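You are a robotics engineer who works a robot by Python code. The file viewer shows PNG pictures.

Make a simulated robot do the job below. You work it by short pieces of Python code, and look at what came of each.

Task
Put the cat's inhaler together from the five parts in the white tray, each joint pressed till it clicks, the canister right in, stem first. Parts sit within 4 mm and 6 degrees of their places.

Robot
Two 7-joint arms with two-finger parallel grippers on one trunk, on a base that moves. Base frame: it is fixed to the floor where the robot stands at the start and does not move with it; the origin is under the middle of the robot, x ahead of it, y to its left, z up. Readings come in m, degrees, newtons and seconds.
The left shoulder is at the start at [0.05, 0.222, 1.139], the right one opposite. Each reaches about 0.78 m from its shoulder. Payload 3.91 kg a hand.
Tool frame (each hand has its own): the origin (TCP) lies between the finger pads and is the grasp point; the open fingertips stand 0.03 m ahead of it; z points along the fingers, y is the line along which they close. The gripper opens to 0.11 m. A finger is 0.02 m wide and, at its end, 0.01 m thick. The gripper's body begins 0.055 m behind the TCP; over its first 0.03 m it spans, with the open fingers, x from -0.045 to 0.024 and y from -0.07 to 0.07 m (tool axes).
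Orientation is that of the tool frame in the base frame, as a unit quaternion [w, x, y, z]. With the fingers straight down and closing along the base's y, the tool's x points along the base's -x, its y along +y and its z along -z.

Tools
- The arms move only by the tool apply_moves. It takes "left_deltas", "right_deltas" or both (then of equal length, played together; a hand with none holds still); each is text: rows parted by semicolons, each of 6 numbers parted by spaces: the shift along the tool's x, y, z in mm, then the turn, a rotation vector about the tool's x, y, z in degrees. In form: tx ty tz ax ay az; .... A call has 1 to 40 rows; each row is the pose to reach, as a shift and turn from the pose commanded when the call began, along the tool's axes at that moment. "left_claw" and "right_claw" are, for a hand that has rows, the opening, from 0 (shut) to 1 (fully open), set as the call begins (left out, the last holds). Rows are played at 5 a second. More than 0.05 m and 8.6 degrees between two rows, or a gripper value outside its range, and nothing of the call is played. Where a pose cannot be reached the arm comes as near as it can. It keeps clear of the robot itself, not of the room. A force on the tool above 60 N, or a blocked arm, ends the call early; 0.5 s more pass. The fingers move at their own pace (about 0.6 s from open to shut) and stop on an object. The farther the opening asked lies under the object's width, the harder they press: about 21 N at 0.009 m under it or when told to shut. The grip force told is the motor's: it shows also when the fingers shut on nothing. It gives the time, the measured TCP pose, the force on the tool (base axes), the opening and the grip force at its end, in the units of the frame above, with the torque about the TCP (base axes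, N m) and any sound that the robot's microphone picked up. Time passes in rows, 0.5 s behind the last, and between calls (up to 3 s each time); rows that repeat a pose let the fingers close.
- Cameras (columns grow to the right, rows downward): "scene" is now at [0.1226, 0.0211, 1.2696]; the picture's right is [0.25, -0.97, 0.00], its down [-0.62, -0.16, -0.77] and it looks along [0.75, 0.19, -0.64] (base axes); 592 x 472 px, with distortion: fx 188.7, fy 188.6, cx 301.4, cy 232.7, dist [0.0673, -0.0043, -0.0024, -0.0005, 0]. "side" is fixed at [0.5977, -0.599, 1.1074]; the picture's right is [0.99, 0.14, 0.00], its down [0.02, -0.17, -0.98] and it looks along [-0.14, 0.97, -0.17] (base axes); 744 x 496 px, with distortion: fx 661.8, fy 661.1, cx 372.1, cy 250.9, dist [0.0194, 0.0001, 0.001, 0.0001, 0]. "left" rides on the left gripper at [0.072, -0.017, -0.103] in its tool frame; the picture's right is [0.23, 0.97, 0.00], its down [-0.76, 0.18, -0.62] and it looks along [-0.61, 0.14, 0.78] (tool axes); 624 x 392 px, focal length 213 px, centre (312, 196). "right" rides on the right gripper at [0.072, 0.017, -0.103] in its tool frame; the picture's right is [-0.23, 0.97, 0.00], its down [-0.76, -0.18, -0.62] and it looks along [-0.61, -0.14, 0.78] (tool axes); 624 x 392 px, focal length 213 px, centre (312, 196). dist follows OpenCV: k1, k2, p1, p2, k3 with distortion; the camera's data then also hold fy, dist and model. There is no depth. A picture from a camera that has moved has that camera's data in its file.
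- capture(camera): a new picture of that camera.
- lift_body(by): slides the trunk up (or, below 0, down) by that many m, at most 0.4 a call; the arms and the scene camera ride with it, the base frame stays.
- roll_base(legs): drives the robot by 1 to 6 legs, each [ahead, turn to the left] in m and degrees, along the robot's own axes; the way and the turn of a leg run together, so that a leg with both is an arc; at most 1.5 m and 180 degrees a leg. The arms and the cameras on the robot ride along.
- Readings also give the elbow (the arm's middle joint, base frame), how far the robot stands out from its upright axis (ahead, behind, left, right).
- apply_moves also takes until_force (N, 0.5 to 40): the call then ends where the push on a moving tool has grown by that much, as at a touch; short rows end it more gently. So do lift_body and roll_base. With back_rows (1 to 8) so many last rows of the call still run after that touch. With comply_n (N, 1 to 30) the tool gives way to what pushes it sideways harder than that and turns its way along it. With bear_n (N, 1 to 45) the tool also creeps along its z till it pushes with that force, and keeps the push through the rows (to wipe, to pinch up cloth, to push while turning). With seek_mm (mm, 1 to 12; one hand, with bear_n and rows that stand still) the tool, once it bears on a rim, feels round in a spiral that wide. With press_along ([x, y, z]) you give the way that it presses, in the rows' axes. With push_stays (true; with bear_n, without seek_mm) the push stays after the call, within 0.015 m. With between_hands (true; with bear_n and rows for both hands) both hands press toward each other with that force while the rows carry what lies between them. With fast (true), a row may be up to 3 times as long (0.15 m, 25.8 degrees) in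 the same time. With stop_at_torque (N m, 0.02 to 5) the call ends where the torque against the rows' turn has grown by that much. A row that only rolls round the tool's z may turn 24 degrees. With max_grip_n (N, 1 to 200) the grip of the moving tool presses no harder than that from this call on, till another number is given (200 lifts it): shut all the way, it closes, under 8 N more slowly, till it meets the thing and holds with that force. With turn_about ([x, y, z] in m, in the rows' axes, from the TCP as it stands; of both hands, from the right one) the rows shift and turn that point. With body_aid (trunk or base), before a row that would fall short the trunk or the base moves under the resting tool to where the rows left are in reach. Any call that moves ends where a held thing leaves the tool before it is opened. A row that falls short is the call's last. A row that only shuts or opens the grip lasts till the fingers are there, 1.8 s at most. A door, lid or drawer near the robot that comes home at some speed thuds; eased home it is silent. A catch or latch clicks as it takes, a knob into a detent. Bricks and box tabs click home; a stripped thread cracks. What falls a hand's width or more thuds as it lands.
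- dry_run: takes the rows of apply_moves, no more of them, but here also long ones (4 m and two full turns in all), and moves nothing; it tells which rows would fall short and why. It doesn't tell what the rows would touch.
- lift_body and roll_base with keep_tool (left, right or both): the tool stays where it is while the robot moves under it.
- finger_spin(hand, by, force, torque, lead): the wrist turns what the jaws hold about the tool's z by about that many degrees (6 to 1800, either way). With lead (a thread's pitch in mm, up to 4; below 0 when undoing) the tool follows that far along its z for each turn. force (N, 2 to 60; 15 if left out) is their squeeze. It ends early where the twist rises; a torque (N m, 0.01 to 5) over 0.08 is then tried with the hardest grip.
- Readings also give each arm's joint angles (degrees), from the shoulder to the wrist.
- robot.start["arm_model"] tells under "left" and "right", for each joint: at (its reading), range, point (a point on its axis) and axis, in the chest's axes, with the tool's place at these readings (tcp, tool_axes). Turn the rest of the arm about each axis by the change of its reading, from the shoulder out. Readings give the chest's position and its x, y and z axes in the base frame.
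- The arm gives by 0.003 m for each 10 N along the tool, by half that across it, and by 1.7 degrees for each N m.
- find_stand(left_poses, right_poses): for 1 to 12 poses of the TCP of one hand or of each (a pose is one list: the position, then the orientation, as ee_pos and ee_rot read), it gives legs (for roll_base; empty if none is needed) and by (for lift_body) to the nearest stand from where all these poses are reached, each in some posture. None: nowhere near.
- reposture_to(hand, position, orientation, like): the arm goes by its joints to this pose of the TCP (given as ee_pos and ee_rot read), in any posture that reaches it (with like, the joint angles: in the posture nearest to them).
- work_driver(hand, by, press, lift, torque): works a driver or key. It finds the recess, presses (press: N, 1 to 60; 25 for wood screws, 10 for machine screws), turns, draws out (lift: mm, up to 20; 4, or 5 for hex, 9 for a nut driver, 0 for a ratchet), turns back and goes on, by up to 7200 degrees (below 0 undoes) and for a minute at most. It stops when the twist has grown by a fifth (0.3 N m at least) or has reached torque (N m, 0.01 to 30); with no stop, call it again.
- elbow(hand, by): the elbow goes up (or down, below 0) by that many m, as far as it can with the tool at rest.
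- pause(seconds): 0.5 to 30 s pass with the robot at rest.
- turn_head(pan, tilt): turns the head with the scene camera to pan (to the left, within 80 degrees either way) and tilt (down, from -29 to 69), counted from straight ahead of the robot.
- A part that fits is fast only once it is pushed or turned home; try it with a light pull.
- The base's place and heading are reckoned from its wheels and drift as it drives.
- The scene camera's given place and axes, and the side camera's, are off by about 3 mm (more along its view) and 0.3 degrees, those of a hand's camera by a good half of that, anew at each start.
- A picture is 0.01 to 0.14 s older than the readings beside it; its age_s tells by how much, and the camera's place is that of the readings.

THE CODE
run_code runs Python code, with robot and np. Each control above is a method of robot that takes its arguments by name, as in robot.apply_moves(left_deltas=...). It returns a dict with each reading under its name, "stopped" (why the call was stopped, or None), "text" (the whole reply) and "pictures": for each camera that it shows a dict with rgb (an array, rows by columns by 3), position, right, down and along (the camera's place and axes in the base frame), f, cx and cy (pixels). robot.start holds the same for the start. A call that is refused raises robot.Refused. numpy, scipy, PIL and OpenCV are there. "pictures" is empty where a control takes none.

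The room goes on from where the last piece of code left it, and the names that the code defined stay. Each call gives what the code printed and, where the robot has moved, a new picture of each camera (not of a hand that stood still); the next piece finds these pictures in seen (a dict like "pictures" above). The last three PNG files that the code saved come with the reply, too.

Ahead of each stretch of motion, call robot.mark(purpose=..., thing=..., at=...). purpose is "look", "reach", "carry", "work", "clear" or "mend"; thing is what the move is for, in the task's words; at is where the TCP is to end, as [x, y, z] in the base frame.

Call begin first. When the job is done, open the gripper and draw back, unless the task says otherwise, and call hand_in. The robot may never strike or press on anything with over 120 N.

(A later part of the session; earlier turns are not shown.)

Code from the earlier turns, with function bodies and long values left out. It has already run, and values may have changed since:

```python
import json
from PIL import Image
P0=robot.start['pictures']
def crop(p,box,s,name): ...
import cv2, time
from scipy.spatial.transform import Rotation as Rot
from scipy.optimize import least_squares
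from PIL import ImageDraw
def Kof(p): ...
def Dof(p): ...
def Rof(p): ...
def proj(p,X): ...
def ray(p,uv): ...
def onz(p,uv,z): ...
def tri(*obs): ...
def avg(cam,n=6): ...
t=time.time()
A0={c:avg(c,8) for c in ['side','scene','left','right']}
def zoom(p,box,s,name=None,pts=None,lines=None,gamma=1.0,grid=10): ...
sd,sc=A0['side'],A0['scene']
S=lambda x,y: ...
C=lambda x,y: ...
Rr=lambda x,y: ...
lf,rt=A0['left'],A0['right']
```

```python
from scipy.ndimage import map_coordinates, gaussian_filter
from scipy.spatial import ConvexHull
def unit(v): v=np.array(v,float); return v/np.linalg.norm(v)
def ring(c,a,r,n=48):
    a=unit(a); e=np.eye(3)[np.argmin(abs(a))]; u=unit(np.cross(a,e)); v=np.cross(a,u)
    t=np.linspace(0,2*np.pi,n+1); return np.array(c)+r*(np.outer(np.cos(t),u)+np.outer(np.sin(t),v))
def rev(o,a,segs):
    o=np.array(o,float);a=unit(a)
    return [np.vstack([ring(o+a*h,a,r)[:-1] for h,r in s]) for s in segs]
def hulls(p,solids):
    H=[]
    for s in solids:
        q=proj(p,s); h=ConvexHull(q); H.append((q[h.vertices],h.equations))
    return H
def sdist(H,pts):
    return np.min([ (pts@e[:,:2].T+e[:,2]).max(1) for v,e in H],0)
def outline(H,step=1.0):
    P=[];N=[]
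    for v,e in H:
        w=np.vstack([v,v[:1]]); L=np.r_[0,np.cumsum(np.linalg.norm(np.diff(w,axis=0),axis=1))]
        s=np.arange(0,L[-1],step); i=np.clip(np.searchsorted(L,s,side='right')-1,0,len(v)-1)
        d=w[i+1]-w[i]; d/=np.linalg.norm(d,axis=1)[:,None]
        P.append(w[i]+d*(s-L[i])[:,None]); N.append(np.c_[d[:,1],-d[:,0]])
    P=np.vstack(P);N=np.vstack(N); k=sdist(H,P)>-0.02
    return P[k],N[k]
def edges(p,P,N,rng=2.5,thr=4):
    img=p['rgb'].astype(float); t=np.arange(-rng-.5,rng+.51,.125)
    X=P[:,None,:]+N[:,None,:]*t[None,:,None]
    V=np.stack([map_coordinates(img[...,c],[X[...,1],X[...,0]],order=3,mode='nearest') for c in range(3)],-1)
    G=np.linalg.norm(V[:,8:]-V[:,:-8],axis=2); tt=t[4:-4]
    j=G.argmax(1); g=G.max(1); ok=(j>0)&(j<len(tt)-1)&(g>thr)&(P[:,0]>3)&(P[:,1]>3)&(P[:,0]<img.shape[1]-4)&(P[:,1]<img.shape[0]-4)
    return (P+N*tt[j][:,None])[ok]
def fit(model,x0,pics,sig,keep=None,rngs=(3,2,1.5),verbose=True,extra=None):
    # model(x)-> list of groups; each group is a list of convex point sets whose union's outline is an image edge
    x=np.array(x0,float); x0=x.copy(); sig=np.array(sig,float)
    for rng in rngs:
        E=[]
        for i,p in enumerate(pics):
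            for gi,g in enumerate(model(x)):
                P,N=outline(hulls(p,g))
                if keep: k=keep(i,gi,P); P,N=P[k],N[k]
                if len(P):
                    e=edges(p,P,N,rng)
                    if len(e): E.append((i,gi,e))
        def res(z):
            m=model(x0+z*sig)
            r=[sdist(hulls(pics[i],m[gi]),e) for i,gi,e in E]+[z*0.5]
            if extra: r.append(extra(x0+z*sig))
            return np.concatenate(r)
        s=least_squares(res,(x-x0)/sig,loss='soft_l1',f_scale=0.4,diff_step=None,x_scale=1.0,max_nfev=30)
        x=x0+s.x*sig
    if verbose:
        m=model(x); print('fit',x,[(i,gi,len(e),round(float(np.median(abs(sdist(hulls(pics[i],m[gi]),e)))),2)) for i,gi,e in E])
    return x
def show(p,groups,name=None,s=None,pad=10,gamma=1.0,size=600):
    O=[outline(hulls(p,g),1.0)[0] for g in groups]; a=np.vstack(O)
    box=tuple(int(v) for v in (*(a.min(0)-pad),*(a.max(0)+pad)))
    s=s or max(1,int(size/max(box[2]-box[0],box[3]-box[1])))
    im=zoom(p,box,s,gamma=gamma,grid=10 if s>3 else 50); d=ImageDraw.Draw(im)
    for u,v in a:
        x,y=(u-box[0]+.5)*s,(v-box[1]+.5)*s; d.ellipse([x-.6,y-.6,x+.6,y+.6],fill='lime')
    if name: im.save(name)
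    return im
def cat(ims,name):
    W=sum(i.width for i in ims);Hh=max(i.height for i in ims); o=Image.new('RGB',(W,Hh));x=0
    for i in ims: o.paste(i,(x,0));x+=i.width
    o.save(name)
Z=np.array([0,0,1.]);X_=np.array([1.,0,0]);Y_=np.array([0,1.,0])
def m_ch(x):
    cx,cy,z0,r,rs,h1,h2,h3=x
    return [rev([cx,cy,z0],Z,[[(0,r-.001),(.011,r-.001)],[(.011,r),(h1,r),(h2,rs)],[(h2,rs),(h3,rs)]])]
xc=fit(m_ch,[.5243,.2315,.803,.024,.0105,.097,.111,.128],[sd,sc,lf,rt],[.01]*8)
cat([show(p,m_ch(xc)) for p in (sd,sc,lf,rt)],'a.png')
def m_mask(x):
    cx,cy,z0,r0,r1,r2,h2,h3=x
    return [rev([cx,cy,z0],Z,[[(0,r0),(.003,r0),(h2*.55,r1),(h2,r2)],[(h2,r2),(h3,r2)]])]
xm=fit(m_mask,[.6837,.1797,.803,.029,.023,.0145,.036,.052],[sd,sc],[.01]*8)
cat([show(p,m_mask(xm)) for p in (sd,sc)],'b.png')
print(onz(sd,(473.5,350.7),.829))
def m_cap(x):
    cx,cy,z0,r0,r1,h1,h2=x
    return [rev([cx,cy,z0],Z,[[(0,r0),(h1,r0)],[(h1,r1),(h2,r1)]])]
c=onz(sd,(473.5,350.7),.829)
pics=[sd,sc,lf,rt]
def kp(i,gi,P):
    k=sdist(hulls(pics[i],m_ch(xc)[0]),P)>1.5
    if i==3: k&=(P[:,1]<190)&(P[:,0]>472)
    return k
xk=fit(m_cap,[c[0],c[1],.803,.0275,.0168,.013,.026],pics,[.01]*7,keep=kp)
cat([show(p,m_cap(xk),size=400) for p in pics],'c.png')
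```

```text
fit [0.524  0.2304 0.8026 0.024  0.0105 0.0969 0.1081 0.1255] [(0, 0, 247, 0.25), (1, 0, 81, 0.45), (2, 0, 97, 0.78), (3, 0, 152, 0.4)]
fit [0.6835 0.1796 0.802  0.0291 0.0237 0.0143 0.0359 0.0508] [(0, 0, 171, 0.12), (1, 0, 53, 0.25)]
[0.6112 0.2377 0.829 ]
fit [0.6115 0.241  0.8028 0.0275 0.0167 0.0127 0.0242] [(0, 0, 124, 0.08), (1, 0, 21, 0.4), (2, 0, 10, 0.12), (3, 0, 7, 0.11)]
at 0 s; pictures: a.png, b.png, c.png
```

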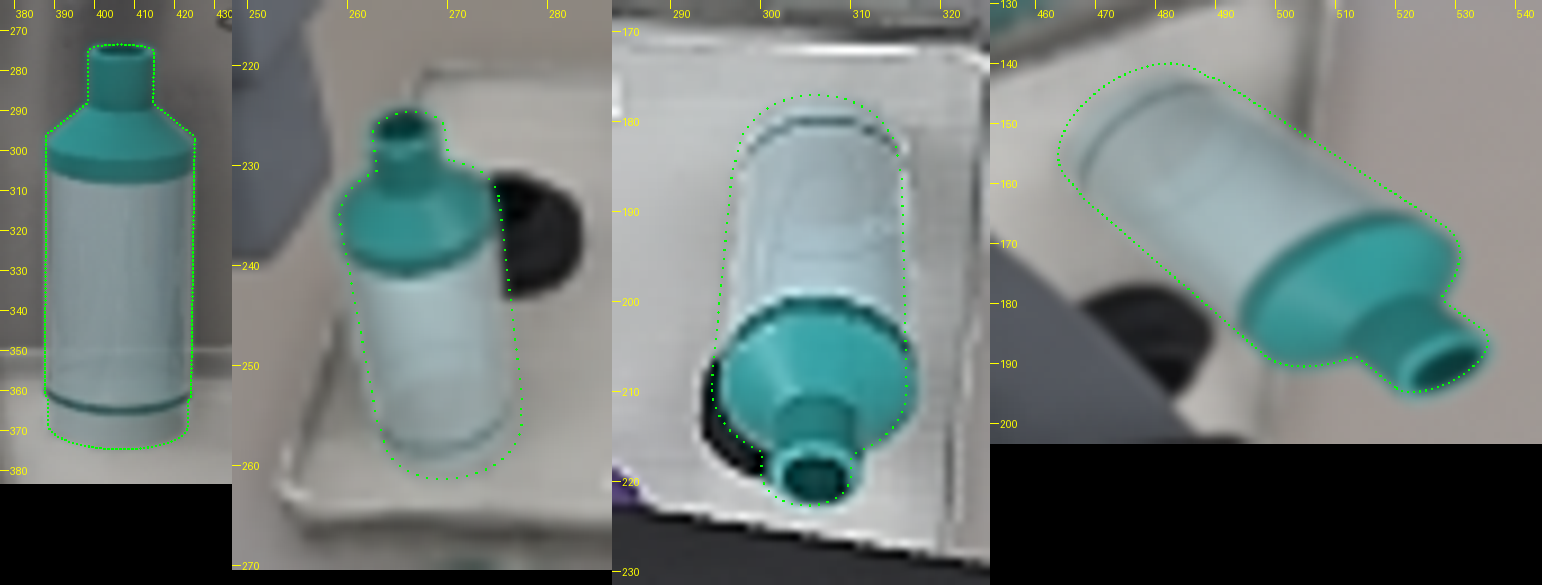

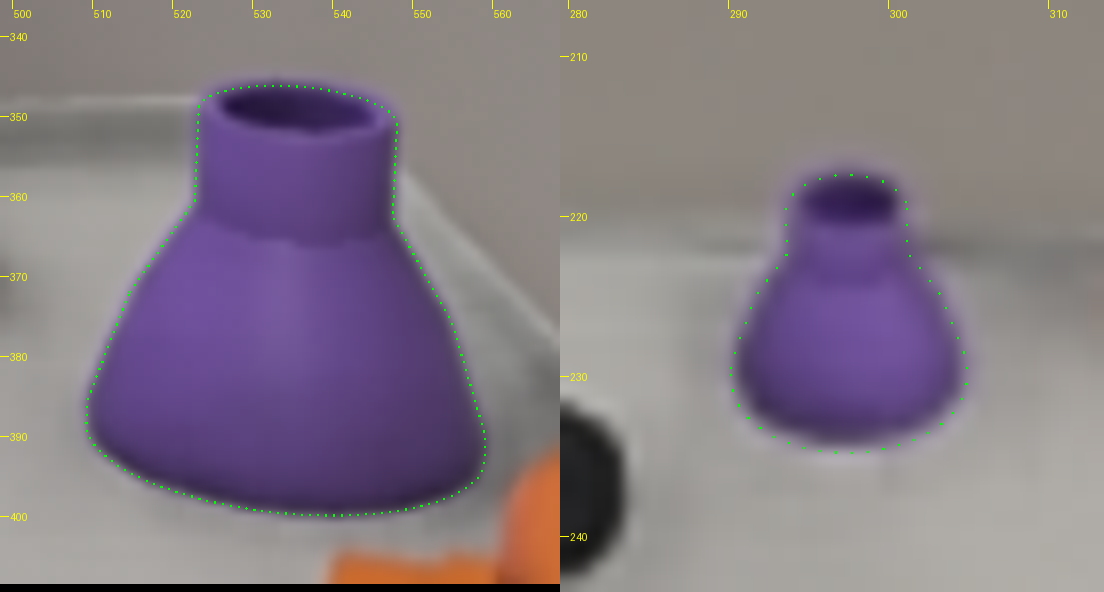

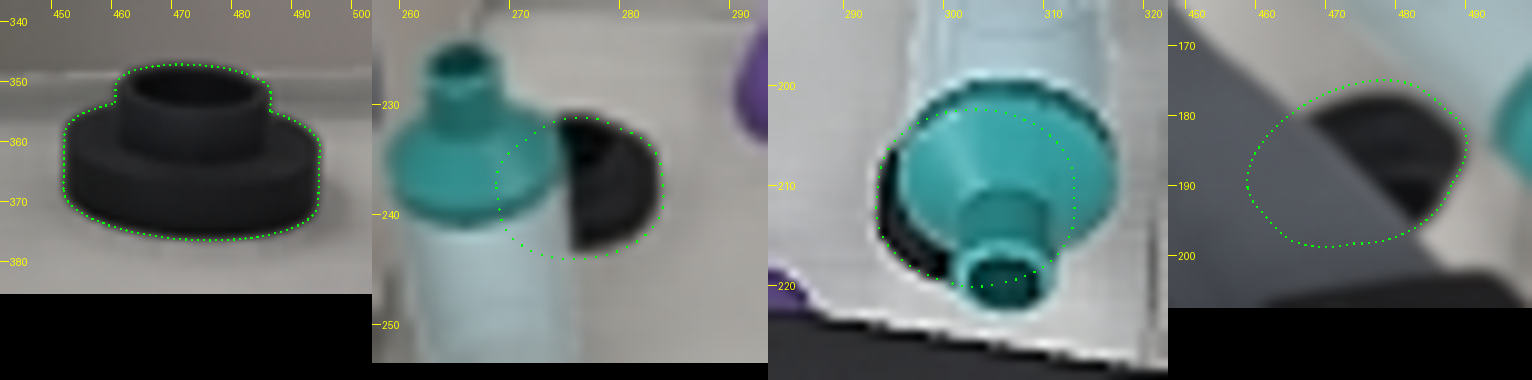

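```python
def azv(a,e=0): a=np.radians(a);e=np.radians(e); return np.array([np.cos(a)*np.cos(e),np.sin(a)*np.cos(e),np.sin(e)])
def m_act(x):
    cx,cy,cz,ab,am,rb,hb0,hb1,rm0,rm1,hm0,hm1=x
    o=[cx,cy,cz]
    return [rev(o,azv(ab),[[(-hb0,rb-.002),(-hb0+.002,rb),(hb1,rb)]])+rev(o,azv(am),[[(0,rm0),(hm0,rm0)],[(hm0,rm1),(hm1,rm1)]])]
print(tri((sd,(572.5,428)),(sc,(331,228))),onz(sc,(315.5,224),.817),onz(sc,(325,232),.817))
xa=fit(m_act,[.713,.063,.817,78,168,.0145,.015,.05,.0145,.013,.022,.036],[sd,sc],[.01,.01,.01,10,10,.003,.01,.01,.003,.003,.005,.005],rngs=(5,3,2,1.5))
cat([show(p,m_act(xa)) for p in (sd,sc)],'a.png')
e0=tri((sd,(457.7,445.3)),(lf,(207.5,192.6)),(rt,(360,204.5)));print(e0,onz(sc,(325.5,250),.8145))
def m_can(x):
    cx,cy,cz,a,r,h1,r2,h2,h3=x
    return [rev([cx,cy,cz],azv(a),[[(0,r-.001),(.001,r),(h1,r),(h1+.002,r2)],[(h1,r2),(h2,r2)],[(h2,.0016),(h3,.0016)]])]
xn=np.array([*e0[0],101,.0115,.046,.009,.058,.066])
cat([show(p,m_can(xn),size=450) for p in (sd,sc,lf,rt)],'b.png')
for uv in [(440.5,456.5),(473.5,455.3),(436.5,444.3)]: print('chock foot',onz(sd,uv,.8025))
AM=robot.start['arm_model']
def fk(hand,q,chest=np.array([0,0,1.1395]),yaw=0,full=False):
    m=AM[hand]; R=np.eye(3); t=np.zeros(3); pts=[]; axs=[]
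    for i in range(7):
        p=np.array(m['point'][i]); a=unit(m['axis'][i]); pts.append(R@p+t); axs.append(R@a)
        Ri=Rot.from_rotvec(a*np.radians(q[i]-m['at'][i])).as_matrix()
        t=R@(p-Ri@p)+t; R=R@Ri
    Ry=Rot.from_euler('z',yaw,degrees=True).as_matrix()
    P=Ry@(R@np.array(m['tcp'])+t)+chest; Rt=Ry@R@np.array(m['tool_axes']).T
    if full: return P,Rt,np.array(pts)@Ry.T+chest,np.array(axs)@Ry.T
    return P,Rt
for h in ['left','right']:
    P,Rt,pts,axs=fk(h,[0,0,0,0,0,0,0],full=True); print(h,P,'\n',Rt,'\n',np.c_[pts,axs])
```

```text
(array([0.7094, 0.052 , 0.8156]), [array([ 0.8, -1. ]), array([0. , 0.3])]) [0.7204 0.1154 0.817 ] [0.6797 0.071  0.817 ]
fit [  0.7109   0.0601   0.8165  79.383  155.6686   0.0145   0.0121   0.0532   0.0138   0.0173   0.027    0.031 ] [(0, 0, 170, 0.37), (1, 0, 51, 0.21)]
(array([ 0.5949, -0.0093,  0.819 ]), [array([ 0.1, -1.4]), array([0.8, 0.1]), array([-1.1, -0.1])]) [0.5871 0.0548 0.8145]
chock foot [ 0.5787 -0.0043  0.8025]
chock foot [0.61   0.0027 0.8025]
chock foot [0.5738 0.0204 0.8025]
left [0.0499 0.2223 0.3638] 
 [[-1.      0.0002  0.    ]
 [ 0.0002  1.      0.    ]
 [-0.      0.     -1.    ]] 
 [[ 0.05    0.1578  1.1395  0.     -1.      0.    ]
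 [ 0.05    0.2222  1.1395  1.      0.      0.    ]
 [ 0.05    0.2222  1.0502 -0.      0.      1.    ]
 [ 0.07    0.2222  0.8419 -0.0001 -1.      0.    ]
 [ 0.05    0.2222  0.7497  0.      0.      1.    ]
 [ 0.0499  0.2221  0.5538 -0.0001 -1.     -0.    ]
 [ 0.0499  0.2222  0.4988 -0.     -0.      1.    ]]
right [ 0.0502 -0.2221  0.3639] 
 [[-1.     -0.0002  0.0001]
 [-0.0002  1.      0.0002]
 [-0.0001  0.0002 -1.    ]] 
 [[ 0.05   -0.1578  1.1395  0.     -1.      0.    ]
 [ 0.05   -0.2222  1.1395 -1.      0.     -0.0001]
 [ 0.05   -0.2222  1.0502  0.0001  0.0001 -1.    ]
 [ 0.0701 -0.2221  0.8419  0.     -1.     -0.0001]
 [ 0.0501 -0.2222  0.7497  0.0002  0.0001 -1.    ]
 [ 0.0501 -0.2222  0.5539  0.0001 -1.     -0.0002]
 [ 0.0502 -0.2222  0.4989  0.0001  0.0002 -1.    ]]
at 0 s; pictures: a.png, b.png
```

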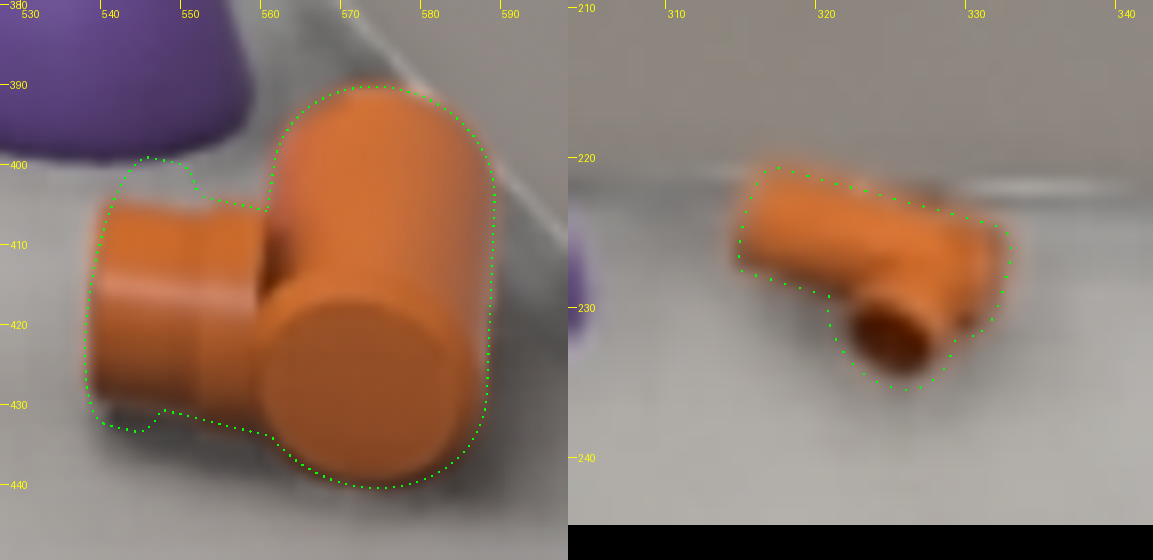

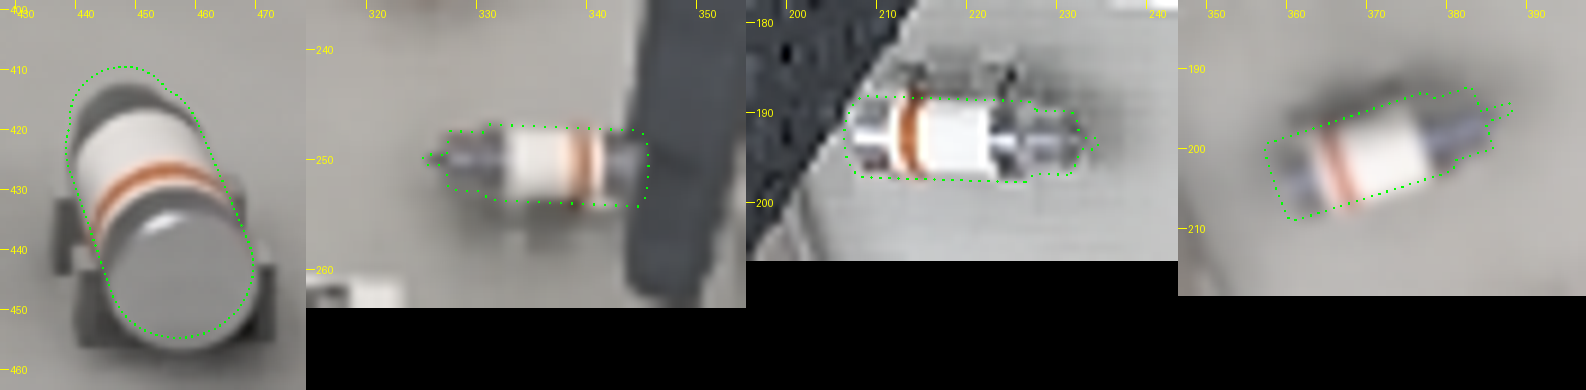

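```python
def frame(z,x):
    z=unit(z); x=np.array(x,float); x=unit(x-z*(x@z)); return np.c_[x,np.cross(z,x),z]
def q2R(q): return Rot.from_quat([q[1],q[2],q[3],q[0]]).as_matrix()
def R2q(R): q=Rot.from_matrix(R).as_quat(); return [float(q[3]),float(q[0]),float(q[1]),float(q[2])]
def ik(hand,P,R,q0,chest,yaw=0,w=0.02):
    rg=np.array(AM[hand]['range']); q0=np.clip(np.array(q0,float),rg[:,0]+.1,rg[:,1]-.1)
    q=q0.copy()
    for it in range(40):
        p,r,pts,axs=fk(hand,q,chest,yaw,True)
        e=np.r_[P-p,0.2*Rot.from_matrix(R@r.T).as_rotvec()]
        J=np.vstack([np.cross(axs,p-pts).T,0.2*axs.T]); Ji=J.T@np.linalg.inv(J@J.T+1e-5*np.eye(6))
        u=(q-rg.mean(1))/(np.diff(rg,axis=1)[:,0]/2)
        dq=Ji@e+((np.eye(7)-Ji@J)@(-w*u**5*5) if it<4 else 0)
        dq*=min(1,0.3/max(abs(dq).max(),1e-9))
        q=np.clip(q+np.degrees(dq),rg[:,0],rg[:,1])
        if it>=4 and np.linalg.norm(e)<1e-4: break
    return q,np.linalg.norm(e),pts[3]
def simpath(hand,q,poses,chest):
    P,R=fk(hand,q,chest)
    for nm,P1,R1 in poses:
        rv=Rot.from_matrix(R1@R.T).as_rotvec(); worst=0
        for t in np.linspace(0,1,13)[1:]:
            q,e,el=ik(hand,P+(np.array(P1)-P)*t,Rot.from_rotvec(rv*t).as_matrix()@R,q,chest); worst=max(worst,e)
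        print(hand,nm,q.round(0),'err',round(worst,4),'elbow',el.round(2)); P,R=np.array(P1),R1
    return q
ch=np.array([0.16,0,1.1395])
simpath('right',robot.start['right_joint angles'],[
 ('pre',np.array([.524,.23,.88])-.07*azv(55),frame(azv(55),Z)),
 ('grasp',[.524,.23,.87],frame(azv(55),Z)),
 ('half',[.55,.13,.96],frame(azv(55),azv(-35))),
 ('flip',[.56,.10,.95],frame(azv(55),-Z)),
 ('back',[.52,.04,.95],frame(azv(55),-Z)),
 ('half',[.55,.0,.95],frame(azv(55,-45),azv(-35))),
 ('can',[.595,-.012,.836],frame(-Z,azv(102))),
 ('up',[.595,-.012,.9],frame(-Z,azv(102))),
 ('mate',[.62,.05,.97],frame(azv(90,-32),azv(180))),
],ch)
simpath('right',robot.start['right_joint angles'],[
 ('pre',np.array([.524,.23,.88])-.07*azv(55),frame(azv(55),Z)),
 ('grasp',[.524,.23,.87],frame(azv(55),Z)),
 ('half',[.55,.13,.96],frame(azv(55),azv(145))),
 ('flip',[.56,.10,.95],frame(azv(55),-Z)),
 ('back',[.52,.04,.95],frame(azv(55),-Z)),
 ('half',[.55,.0,.95],frame(azv(55,-45),azv(145))),
 ('can',[.595,-.012,.836],frame(-Z,azv(102))),
 ('up',[.595,-.012,.9],frame(-Z,azv(102))),
 ('mate',[.62,.05,.97],frame(azv(90,-32),azv(180))),
],ch)
simpath('left',robot.start['left_joint angles'],[
 ('cap',[.6115,.241,.845],frame(-Z,azv(180))),
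 ('press',[.56,.10,1.05],frame(-Z,azv(180))),
 ('mask',[.6835,.18,1.0],frame(-Z,azv(180))),
 ('set',[.55,.21,1.0],frame(-Z,azv(180))),
 ('act',[.716,.087,.835],frame(-Z,azv(79))),
 ('mate',[.57,.07,.97],frame(azv(-90,-32),azv(0))),
 ('ins',[.56,.22,1.02],frame(azv(-60,0),azv(30))),
 ('lay',[.69,.15,.85],frame(-Z,azv(90))),
],ch)
```

```text
right pre [  -6.   -1.  -51.  105. -159.   13.  -25.] err 0.0 elbow [ 0.19 -0.2   0.84]
right grasp [  -3.  -16.  -44.   88. -132.   14.  -62.] err 0.0 elbow [ 0.21 -0.13  0.86]
right half [  -7.  -16.  -31.  114. -142.   41.   40.] err 0.0 elbow [ 0.19 -0.13  0.86]
right flip [  -6.  -13.  -26.  115. -134.   43.  127.] err 0.0 elbow [ 0.2  -0.15  0.85]
right back [ -14.   -2.  -23.  127. -128.   43.  128.] err 0.0 elbow [ 0.16 -0.2   0.85]
right half [  37.   25.  -47.  128. -137.   82.  105.] err 0.0 elbow [ 0.39 -0.34  0.93]
right can [  75.   15.  -92.   87. -104.   83.  -29.] err 0.0 elbow [ 0.49 -0.28  1.06]
right up [ 88.  15. -97.  90. -92.  83. -27.] err 0.0 elbow [ 0.5  -0.28  1.13]
right mate [  69.   30.  -74.   94.  -73.   47. -132.] err 0.0 elbow [ 0.46 -0.35  1.05]
right pre [  -6.   -1.  -51.  105. -159.   13.  -25.] err 0.0 elbow [ 0.19 -0.2   0.84]
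right grasp [  -3.  -16.  -44.   88. -132.   14.  -62.] err 0.0 elbow [ 0.21 -0.13  0.86]
right half [   4.   -1.  -41.  114. -152.   30. -113.] err 0.0 elbow [ 0.24 -0.2   0.84]
right flip [  15.   15.  -51.  115. -164.   22. -172.] err 0.0061 elbow [ 0.3  -0.28  0.86]
right back [   7.   28.  -48.  127. -164.   19. -171.] err 0.0055 elbow [ 0.26 -0.35  0.87]
right half [  26.   14.  -35.  128. -144.   92.  -88.] err 0.0084 elbow [ 0.35 -0.28  0.88]
right can [  66.   14.  -80.   87. -113.   92.  -32.] err 0.0001 elbow [ 0.48 -0.28  1.02]
right up [ 86.  16. -94.  90. -94.  85. -27.] err 0.0 elbow [ 0.5  -0.28  1.12]
right mate [  68.   29.  -74.   94.  -74.   47. -132.] err 0.0 elbow [ 0.46 -0.35  1.05]
left cap [ -66.  146.   33.   98.  -70.   47. -135.] err 0.0007 elbow [0.45 0.38 1.23]
left press [ -60.  147.   74.  106.  -66.   83. -111.] err 0.0082 elbow [0.44 0.37 1.26]
left mask [ -66.  147.   63.   79.  -67.   80. -138.] err 0.0242 elbow [0.45 0.37 1.24]
left set [ -46.  135.   46.  116.  -66.   69. -125.] err 0.0081 elbow [0.38 0.42 1.28]
left act [ -66.  147.   72.   74.  -69.   66. -172.] err 0.3669 elbow [0.45 0.37 1.24]
left mate [ -66.  106.  108.  139.  -32.   36. -172.] err 0.5318 elbow [0.3  0.5  1.19]
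left ins [-48.  93.  21. 121.  29.  34. -47.] err 0.5791 elbow [0.24 0.52 1.14]
left lay [-66. 147.  46.  78. 115. -56. -46.] err 0.1383 elbow [0.45 0.37 1.23]
at 0 s; pictures: none, as the robot has not moved
```

```python
for q0 in ([60,30,-70,90,-100,90,90],[60,30,-70,90,-100,90,-90],[60,30,-70,90,80,-90,90],[60,30,-70,90,80,-90,-90]):
    q,e,el=ik('left',np.array([.6115,.241,.95]),frame(-Z,azv(180)),q0,ch); print('----',q.round(),e,el)
    qs=np.array(robot.start['left_joint angles'])
    print(np.array([fk('left',qs+(q-qs)*t,ch)[0] for t in np.linspace(0,1,6)]).round(2).tolist())
    simpath('left',q,[
     ('cap',[.6115,.241,.845],frame(-Z,azv(180))),
     ('press',[.56,.10,1.05],frame(-Z,azv(180))),
     ('mask',[.6835,.18,1.0],frame(-Z,azv(180))),
     ('set',[.55,.21,1.0],frame(-Z,azv(180))),
     ('act',[.716,.087,.835],frame(-Z,azv(79))),
     ('mate',[.57,.07,.97],frame(azv(-90,-32),azv(0))),
     ('ins',[.56,.22,1.02],frame(azv(-60,0),azv(30))),
     ('lay',[.69,.15,.85],frame(-Z,azv(90))),
    ],ch)
```

```text
---- [  43.    7.   -5.  105. -164.  115.  172.] 0.1656068394081409 [0.4248 0.2591 0.9358]
[[0.44, 0.19, 1.15], [0.5, 0.32, 1.16], [0.54, 0.41, 1.12], [0.59, 0.43, 1.04], [0.65, 0.35, 0.98], [0.69, 0.2, 1.0]]
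left cap [  27.    6.   -3.   99. -164.  115.  172.] err 0.0848 elbow [0.36 0.25 0.89]
left press [  67.  -23.  -34.  144. -164.  115.  172.] err 0.5144 elbow [0.46 0.1  1.05]
left mask [  58.   -1.   -9.   82. -164.  115.  172.] err 0.5155 elbow [0.47 0.21 1.  ]
left set [  67.   -7.  -14.  144. -164.  115.  172.] err 0.4898 elbow [0.49 0.18 1.04]
left act [  69.   12.  -73.   56. -114.   89.  120.] err 0.425 elbow [0.49 0.26 1.04]
left mate [ 54.  51. -58. 111. -70.  56.  42.] err 0.0 elbow [0.38 0.44 1.03]
left ins [-16.  78.  -2. 121.  -3.  31. -19.] err 0.0 elbow [0.21 0.51 1.07]
left lay [  72.   27.  -80.   73. -105.   87.  135.] err 0.0 elbow [0.47 0.34 1.06]
---- [  75.   51.  -70.  101.  -98.  100. -132.] 2.6845588769268136e-05 [0.4081 0.4403 1.0927]
[[0.44, 0.19, 1.15], [0.48, 0.3, 1.15], [0.5, 0.37, 1.1], [0.53, 0.37, 1.03], [0.57, 0.31, 0.97], [0.61, 0.24, 0.95]]
left cap [  77.   50.  -92.   98. -100.   79. -132.] err 0.0 elbow [0.41 0.44 1.09]
left press [ 107.   33.  -91.  106.  -74.   94. -107.] err 0.0 elbow [0.46 0.37 1.21]
left mask [ 102.   33. -100.   79.  -80.   89. -135.] err 0.0 elbow [0.46 0.37 1.19]
left set [ 106.   54.  -99.  116.  -80.   90. -119.] err 0.0 elbow [0.39 0.45 1.19]
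left act [  82.   12. -100.   56.  -90.   76. -172.] err 0.2262 elbow [0.5  0.27 1.1 ]
left mate [  32.   32.  -25.  111.  -91.   81. -172.] err 0.4893 elbow [0.36 0.37 0.93]
left ins [  10.    3.   33.  120.  -90.   96. -172.] err 0.5144 elbow [0.28 0.25 0.85]
left lay [ 128.   -4. -147.   85. -164.  -46.  -85.] err 0.4964 elbow [0.45 0.19 1.31]
---- [  74.   50.  -69.  101.   82. -100.   48.] 1.7325786177926143e-05 [0.4081 0.4399 1.0914]
[[0.44, 0.19, 1.15], [0.51, 0.17, 1.24], [0.61, 0.3, 1.33], [0.7, 0.42, 1.22], [0.71, 0.35, 1.03], [0.61, 0.24, 0.95]]
left cap [ 73.  50. -86.  98.  78. -82.  48.] err 0.0 elbow [0.41 0.44 1.08]
left press [104.  33. -88. 106. 104. -96.  74.] err 0.0 elbow [0.46 0.37 1.2 ]
left mask [100.  33. -97.  79.  99. -91.  45.] err 0.0 elbow [0.47 0.37 1.18]
left set [104.  54. -96. 116.  99. -91.  61.] err 0.0 elbow [0.39 0.45 1.18]
left act [ 80.  13. -95.  56.  86. -78. -57.] err 0.0 elbow [0.5  0.27 1.09]
left mate [  58.   52.  -63.  111.  113.  -53. -139.] err 0.0 elbow [0.38 0.45 1.04]
left ins [  -8.   42.   14.  121.  118.  -53. -150.] err 0.0001 elbow [0.2  0.42 0.92]
left lay [ 60.  22. -57.  73.  57. -99. -50.] err 0.0 elbow [0.46 0.32 1.01]
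---- [  65.   47.  -56.  101.   76. -107.   47.] 8.218244649639895e-06 [0.4086 0.43   1.0598]
[[0.44, 0.19, 1.15], [0.52, 0.16, 1.24], [0.61, 0.3, 1.34], [0.7, 0.43, 1.22], [0.71, 0.37, 1.03], [0.61, 0.24, 0.95]]
left cap [ 69.  50. -82.  98.  76. -84.  47.] err 0.0 elbow [0.4  0.44 1.07]
left press [103.  33. -87. 106. 104. -97.  74.] err 0.0 elbow [0.46 0.37 1.2 ]
left mask [100.  33. -97.  79.  99. -91.  45.] err 0.0 elbow [0.47 0.37 1.18]
left set [104.  54. -96. 116.  99. -91.  61.] err 0.0 elbow [0.39 0.45 1.18]
left act [ 80.  13. -95.  56.  86. -78. -57.] err 0.0 elbow [0.5  0.27 1.09]
left mate [  58.   52.  -63.  111.  113.  -53. -139.] err 0.0 elbow [0.38 0.45 1.04]
left ins [  -8.   42.   14.  121.  118.  -53. -150.] err 0.0001 elbow [0.2  0.42 0.92]
left lay [ 60.  22. -57.  73.  57. -99. -50.] err 0.0 elbow [0.46 0.32 1.01]
at 0 s; pictures: none, as the robot has not moved
```

```python
from scipy.ndimage import uniform_filter1d
last=robot.start; cmd={}; LOG=[]
def meas(h,r=None):
    r=r or last; return np.array(r[h+'_ee_pos'],float),q2R(r[h+'_ee_rot'])
def sync(*hs):
    for h in hs: cmd[h]=meas(h)
def upd(r):
    global last
    last={**last,**r}; LOG.append(r); return r
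def plan(P0,R0,wps,v=0.18,w=36,n=None):
    Ps=[np.array(P0,float)]+[np.array(a,float) for a,b in wps]; Rs=[R0]+[b for a,b in wps]
    T=[max(np.linalg.norm(Ps[i+1]-Ps[i])/v,np.degrees(Rot.from_matrix(Rs[i+1]@Rs[i].T).magnitude())/w,1e-3) for i in range(len(wps))]
    tot=sum(T); sm=min(0.6,max(0.2,tot)); dt=0.01; cT=np.r_[0,np.cumsum(T)]
    ts=np.arange(-sm/2,tot+sm/2+dt,dt); A=[]
    for t in np.clip(ts,0,tot):
        i=min(np.searchsorted(cT,t,side='right')-1,len(T)-1); u=(t-cT[i])/T[i]
        q=(Rot.from_rotvec(Rot.from_matrix(Rs[i+1]@Rs[i].T).as_rotvec()*u)*Rot.from_matrix(Rs[i])).as_quat()
        if A and q@A[-1][3:]<0: q=-q
        A.append(np.r_[Ps[i]+(Ps[i+1]-Ps[i])*u,q])
    A=np.array(A); B=uniform_filter1d(A,int(sm/dt)|1,axis=0,mode='nearest'); B[-1]=A[-1]
    n=n or int(np.ceil((tot+sm)/0.2)); idx=np.linspace(0,len(B)-1,n+1)[1:]
    Cc=np.array([np.interp(idx,np.arange(len(B)),B[:,k]) for k in range(7)]).T
    return [(c[:3],Rot.from_quat(c[3:]).as_matrix()) for c in Cc]
def rows(h,poses):
    P0,R0=cmd[h]
    return '; '.join(' '.join('%.2f'%a for a in np.r_[R0.T@(P-P0)*1000,Rot.from_matrix(R0.T@R).as_rotvec(degrees=True)]) for P,R in poses)
def go(left=None,right=None,v=0.18,w=36,hold=0,dry=False,quiet=False,**kw):
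    W={h:x for h,x in (('left',left),('right',right)) if x is not None}
    n=max(len(plan(*cmd[h],x,v,w)) for h,x in W.items())
    PL={h:plan(*cmd[h],x,v,w,n) for h,x in W.items()}
    PL={h:p+[p[-1]]*hold for h,p in PL.items()}
    args={h+'_deltas':rows(h,p) for h,p in PL.items()}
    if dry:
        r=robot.dry_run(**args); print(n,'rows:',r['text']); return PL
    r=upd(robot.apply_moves(**args,**kw))
    for h in W:
        if r['stopped'] or 'bear_n' in kw or 'comply_n' in kw: sync(h)
        else: cmd[h]=PL[h][-1]
    if not quiet: print(r['text'])
    for h in W:
        P,R=meas(h); print(h,'meas-aim mm',((P-PL[h][-1][0])*1000).round(1),'deg',Rot.from_matrix(R@PL[h][-1][1].T).as_rotvec(degrees=True).round(2),'stopped',r['stopped'])
    return r
print(onz(sc,(415,357),0),onz(sc,(152,347),0))
robot.mark(purpose='reach',thing='spacer chamber in the white tray',at=[0.524,0.23,0.87])
r=upd(robot.roll_base(legs=[[0.16,0]])); print(r['text']); sync('left','right')
```

```text
[ 0.6857 -0.5077  0.    ] [0.3647 0.9917 0.    ]
time_s: 1.7
left_ee_pos: [0.4438, 0.1899, 1.1441]
left_ee_rot: [-0.001, -0.001, 1.0, 0.001]
left_contact_force: [0.1, 0.2, 1.0]
left_moment: [0.0, -0.01, -0.02]
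left_opening: 0.1099
left_finger_force: 0.0
left_joint angles: [-15.7, 133.8, 49.8, 124.7, -41.2, 85.0, -121.8]
left_elbow: [0.2788, 0.4266, 1.3469]
right_ee_pos: [0.4948, -0.057, 1.0806]
right_ee_rot: [0.0, 0.0, 1.0, -0.001]
right_contact_force: [-0.5, -0.3, 0.0]
right_moment: [0.0, 0.01, 0.0]
right_opening: 0.11
right_finger_force: 0.0
right_joint angles: [102.7, 26.7, -77.1, 113.3, -71.8, 102.1, -90.1]
right_elbow: [0.4769, -0.3373, 1.206]
trunk travel left (down, up): [-0.381, 0.101]
robot x, y, heading: [0.1569, 0.0019, -0.0]
stands out: [0.39, 0.293, 0.497, 0.399]
chest position: [0.158, 0.0007, 1.1396]
chest axes: [[1.0, 0.0009, -0.0004], [-0.0009, 1.0, 0.0], [0.0004, 0.0, 1.0]]
head pan, tilt: [14.3, 39.6]
at 2 s; pictures: scene, right, left, side
```

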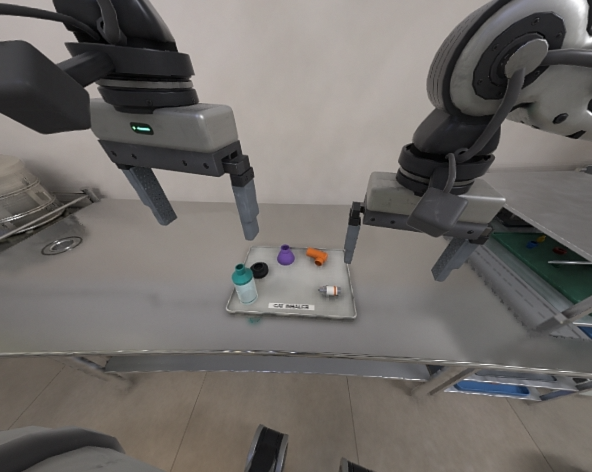

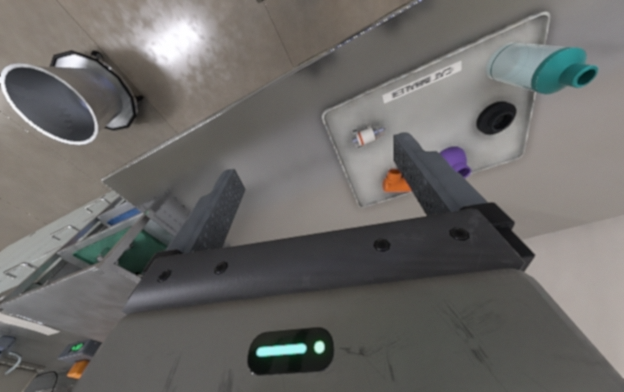

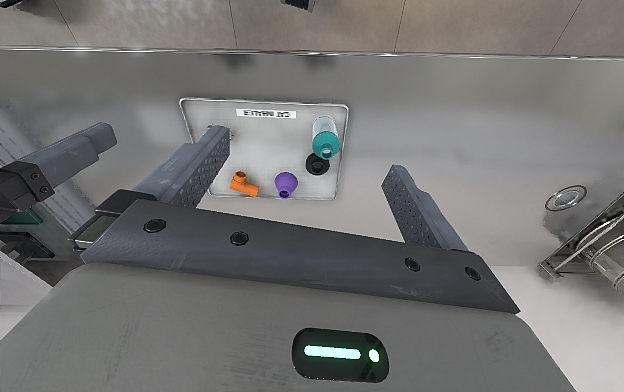

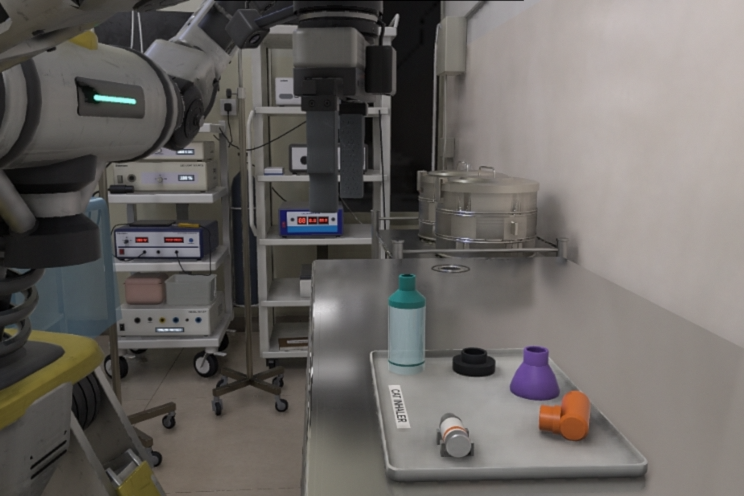

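```python
A1={c:avg(c,4) for c in ['side','scene','left','right']}
for c in A1: print(c,A1[c]['position'])
pics=[A1['scene'],A1['left'],A1['right']]
cat([show(p,m_ch(xc)+m_cap(xk)+m_mask(xm),size=700) for p in pics],'a.png')
xa=np.array([.7125,.063,.817,79,169,.0145,.015,.052,.0145,.0128,.022,.035])
pics=[sd,A1['scene'],A1['left'],sc]
xa=fit(m_act,xa,pics,[.01,.01,.01,10,10,.001,.01,.01,.0003,.0003,.001,.002],rngs=(2,1.5,1.5))
cat([show(p,m_act(xa),size=500) for p in pics[:3]],'b.png')
zoom(A1['scene'],(310,278,350,305),24,'c.png',grid=5)
CH=np.array(last['chest position'])
for a in (55,65,75):
    Rg=frame(azv(a),Z); Pg=np.array([.524,.23,.872])
    go(right=[(Pg-.09*azv(a)+.03*Z,Rg),(Pg,Rg)],dry=True)
```

```text
side [ 0.5977 -0.599   1.1074]
scene [0.2806 0.0218 1.2696]
left [0.3701 0.1717 1.2476]
right [ 0.4225 -0.0404  1.184 ]
fit [  0.711    0.0606   0.8173  79.2871 166.4009   0.0145   0.0145   0.0509   0.0143   0.0124   0.0201   0.0334] [(0, 0, 163, 0.17), (1, 0, 56, 0.46), (2, 0, 86, 0.29), (3, 0, 53, 0.27)]
26 rows: every row is in reach
25 rows: every row is in reach
24 rows: every row is in reach
at 2 s; pictures: scene, side, a.png, b.png, c.png
```

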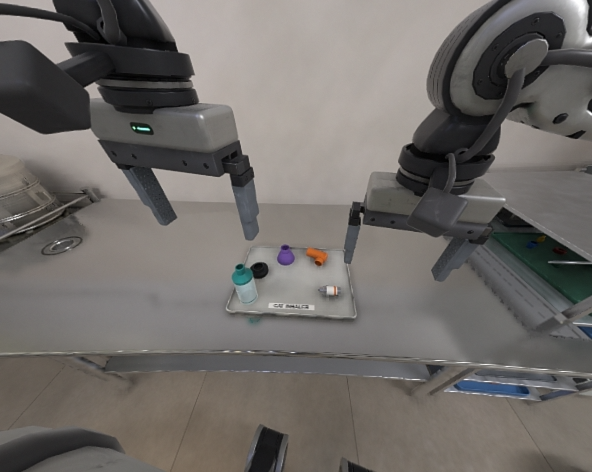

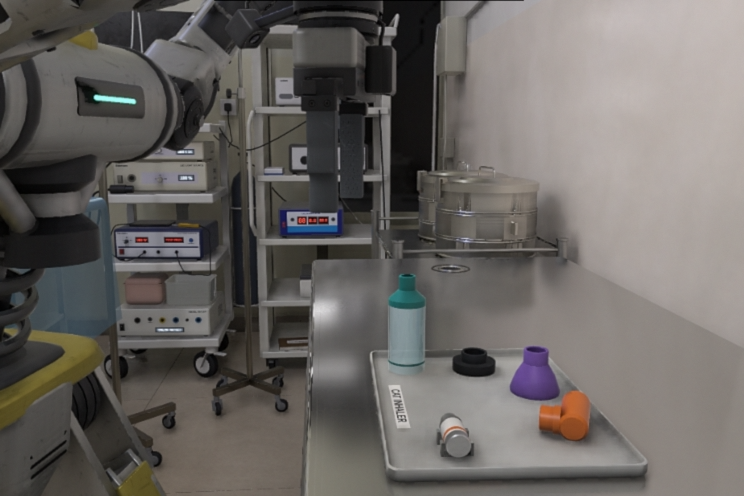

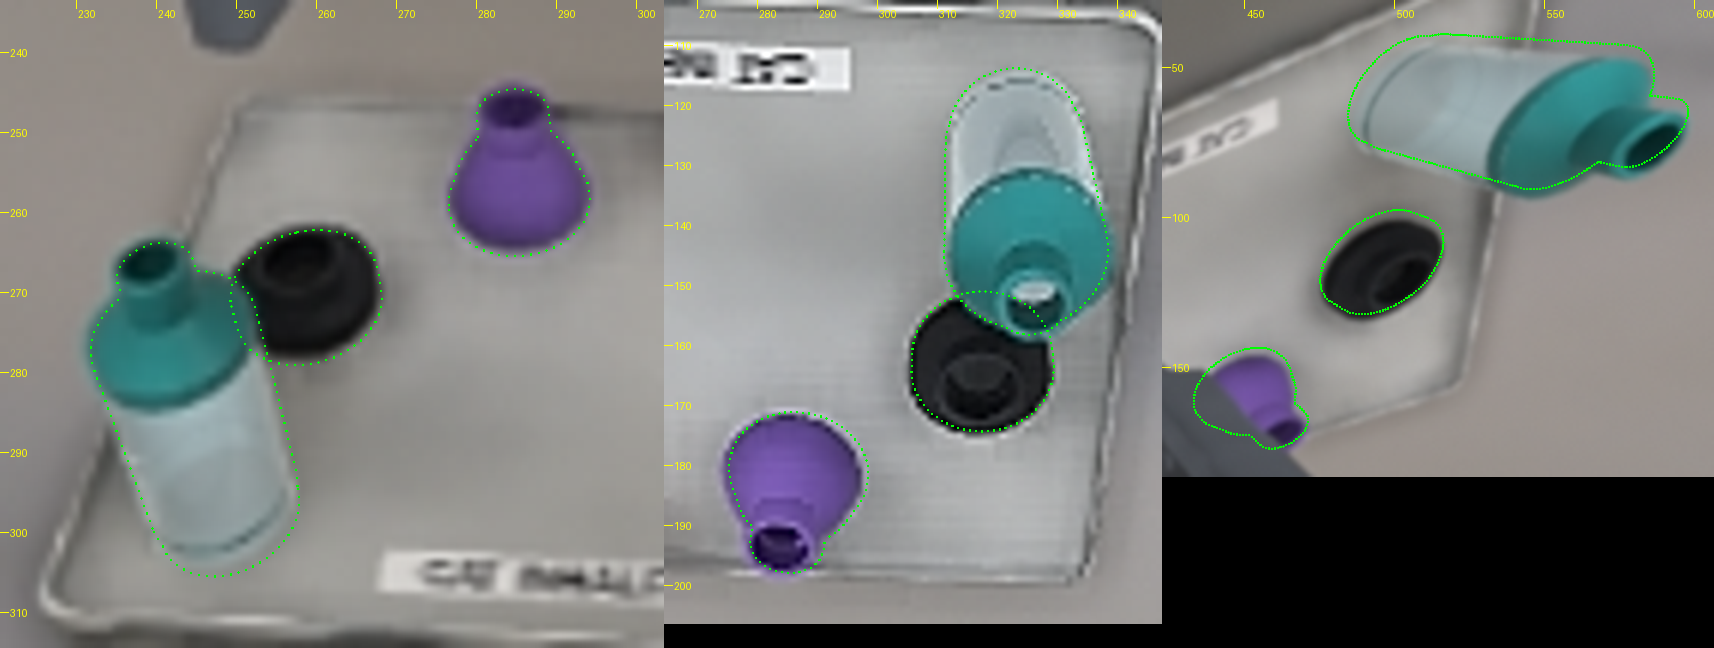

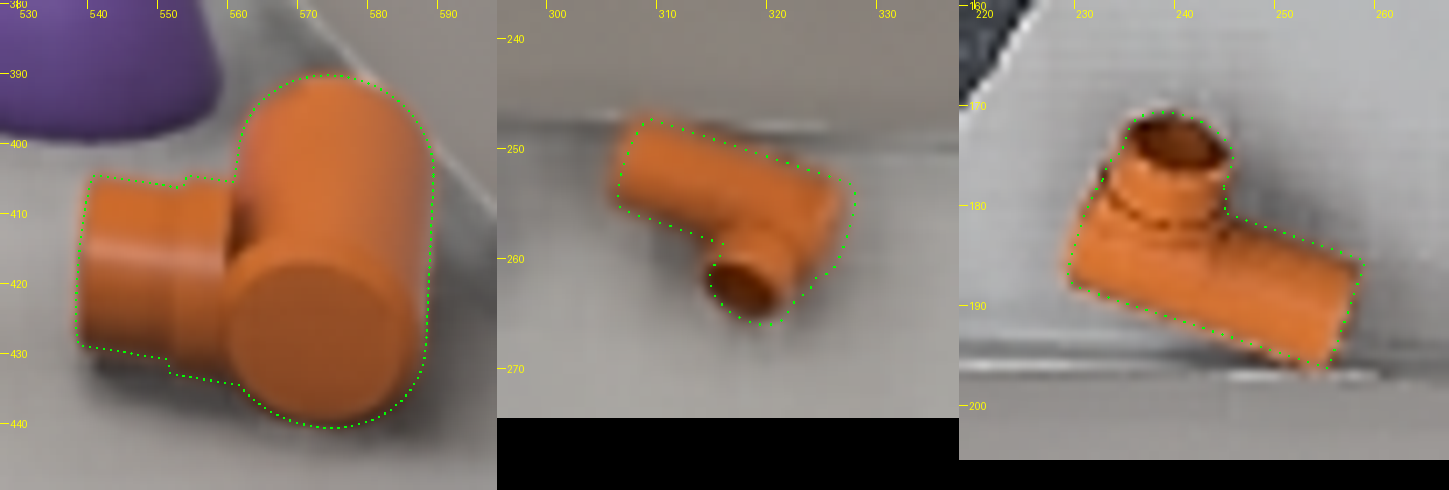

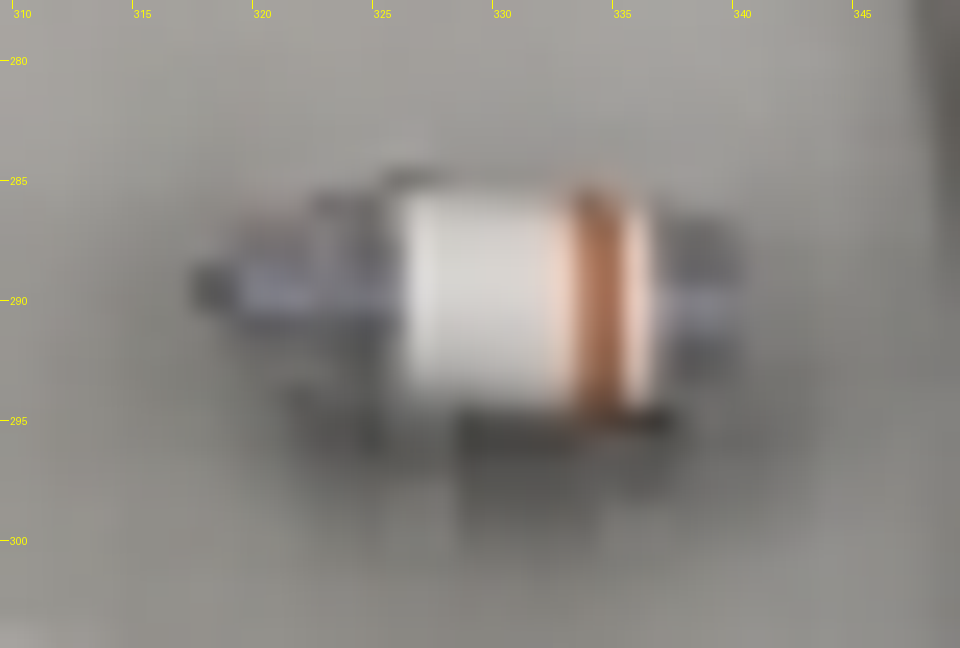

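```python
AZ=62
Rg=frame(azv(AZ),Z); Pg=np.array([.5245,.231,.878])
robot.mark(purpose='reach',thing='spacer chamber',at=Pg.tolist())
r=go(right=[(Pg-.075*azv(AZ)+.012*Z,Rg)],right_claw=0.75)
B={c:avg(c,3) for c in ['right']}
show(B['right'],m_ch(xc)+m_cap(xk)+m_mask(xm),'a.png',size=1000)
```

```text
time_s: 6.9
left_ee_pos: [0.4441, 0.19, 1.1443]
left_ee_rot: [0.0, -0.001, 1.0, 0.001]
left_contact_force: [1.0, 0.1, 1.1]
left_moment: [0.01, 0.02, 0.01]
left_opening: 0.1099
left_finger_force: 0.1
left_joint angles: [-15.7, 133.8, 49.8, 124.7, -41.1, 85.0, -121.9]
left_elbow: [0.2779, 0.4278, 1.3452]
right_ee_pos: [0.4898, 0.1646, 0.8919]
right_ee_rot: [-0.365, 0.605, 0.364, 0.607]
right_contact_force: [-0.1, 0.3, 0.0]
right_moment: [0.01, 0.06, 0.04]
right_opening: 0.0829
right_finger_force: 0.0
right_joint angles: [5.3, 7.4, -56.1, 106.5, -154.0, 13.5, -16.7]
right_elbow: [0.2451, -0.2427, 0.8409]
right joints allow a turn about the tool's z of: [0.0, -160.0]
trunk travel left (down, up): [-0.381, 0.101]
robot x, y, heading: [0.1564, 0.0037, -0.2]
stands out: [0.391, 0.293, 0.497, 0.308]
chest position: [0.1583, 0.0007, 1.1394]
chest axes: [[1.0, 0.0009, 0.0], [-0.0009, 1.0, 0.0], [0.0, 0.0, 1.0]]
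head pan, tilt: [14.3, 39.6]
right meas-aim mm [ 0.5 -0.2  1.9] deg [ 0.15 -0.1   0.05] stopped None
at 7 s; pictures: scene, right, side, a.png
```

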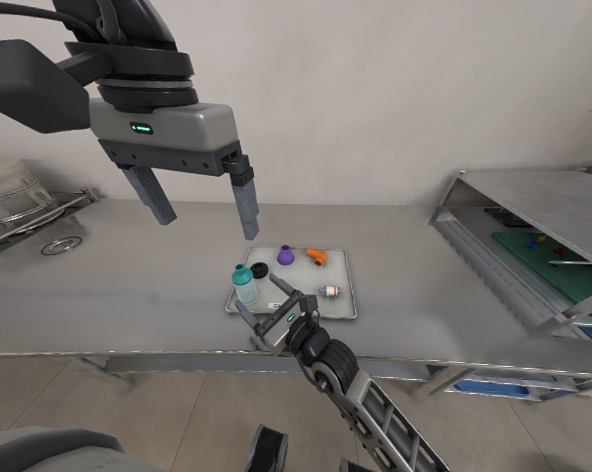

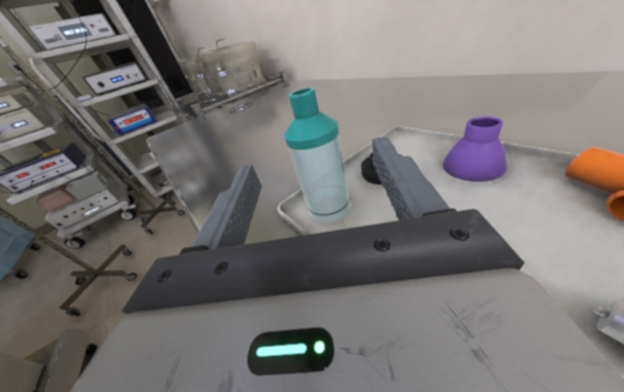

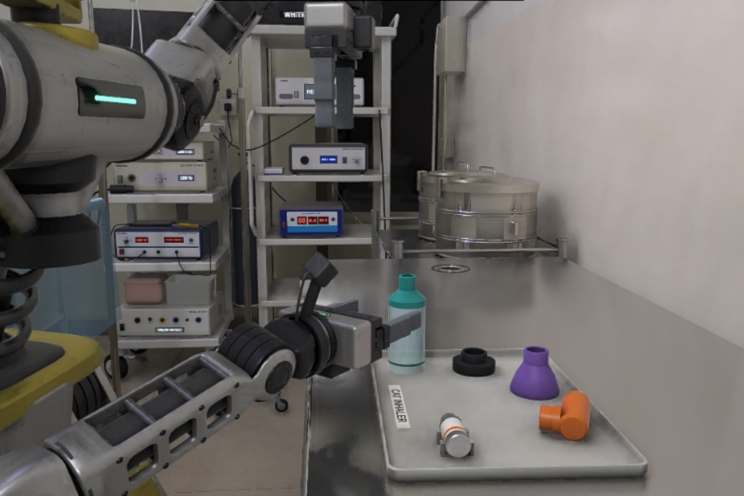

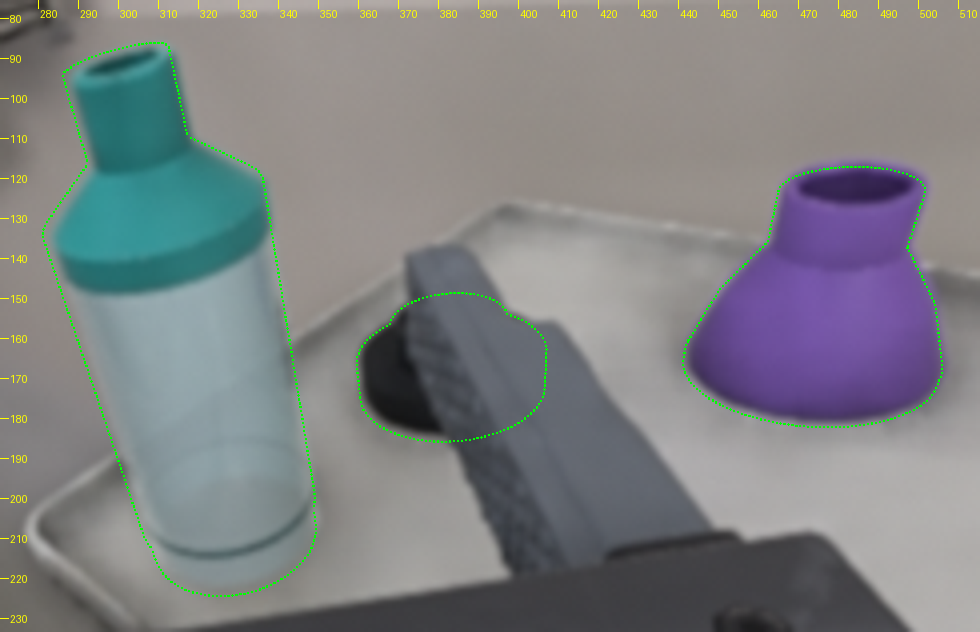

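```python
xc2=fit(m_ch,xc,[B['right'],A1['left'],A1['scene']],[.01]*8)
def rz(a): return Rot.from_euler('z',a,degrees=True).as_matrix()
def rx(a): return Rot.from_euler('x',a,degrees=True).as_matrix()
def ry(a): return Rot.from_euler('y',a,degrees=True).as_matrix()
sync('right')
for sg in (1,-1):
    go(right=[(Pg,Rg),(Pg+[0,-.01,.04],Rg),([.55,.17,.935],Rg@rz(90*sg)),([.57,.11,.93],Rg@rz(180*sg))],dry=True)
```

```text
fit [0.5258 0.2329 0.8031 0.0236 0.0104 0.0937 0.1055 0.123 ] [(0, 0, 291, 0.32), (1, 0, 110, 0.41), (2, 0, 92, 0.32)]
32 rows: right hand would fall short: row 3, 4, 5, 6, 7, 8, 9 (row 3: the arm would meet the robot's body; short by 0.012 m and 0.0 degrees; another posture of the arm reaches the last pose; with body_aid the robot looks for a place from which the rows are in reach)
32 rows: right hand would fall short: row 3, 4, 5 (row 3: the arm would meet the robot's body; short by 0.012 m and 0.0 degrees; another posture of the arm reaches the last pose; with body_aid the robot looks for a place from which the rows are in reach)
at 7 s; pictures: scene, side
```

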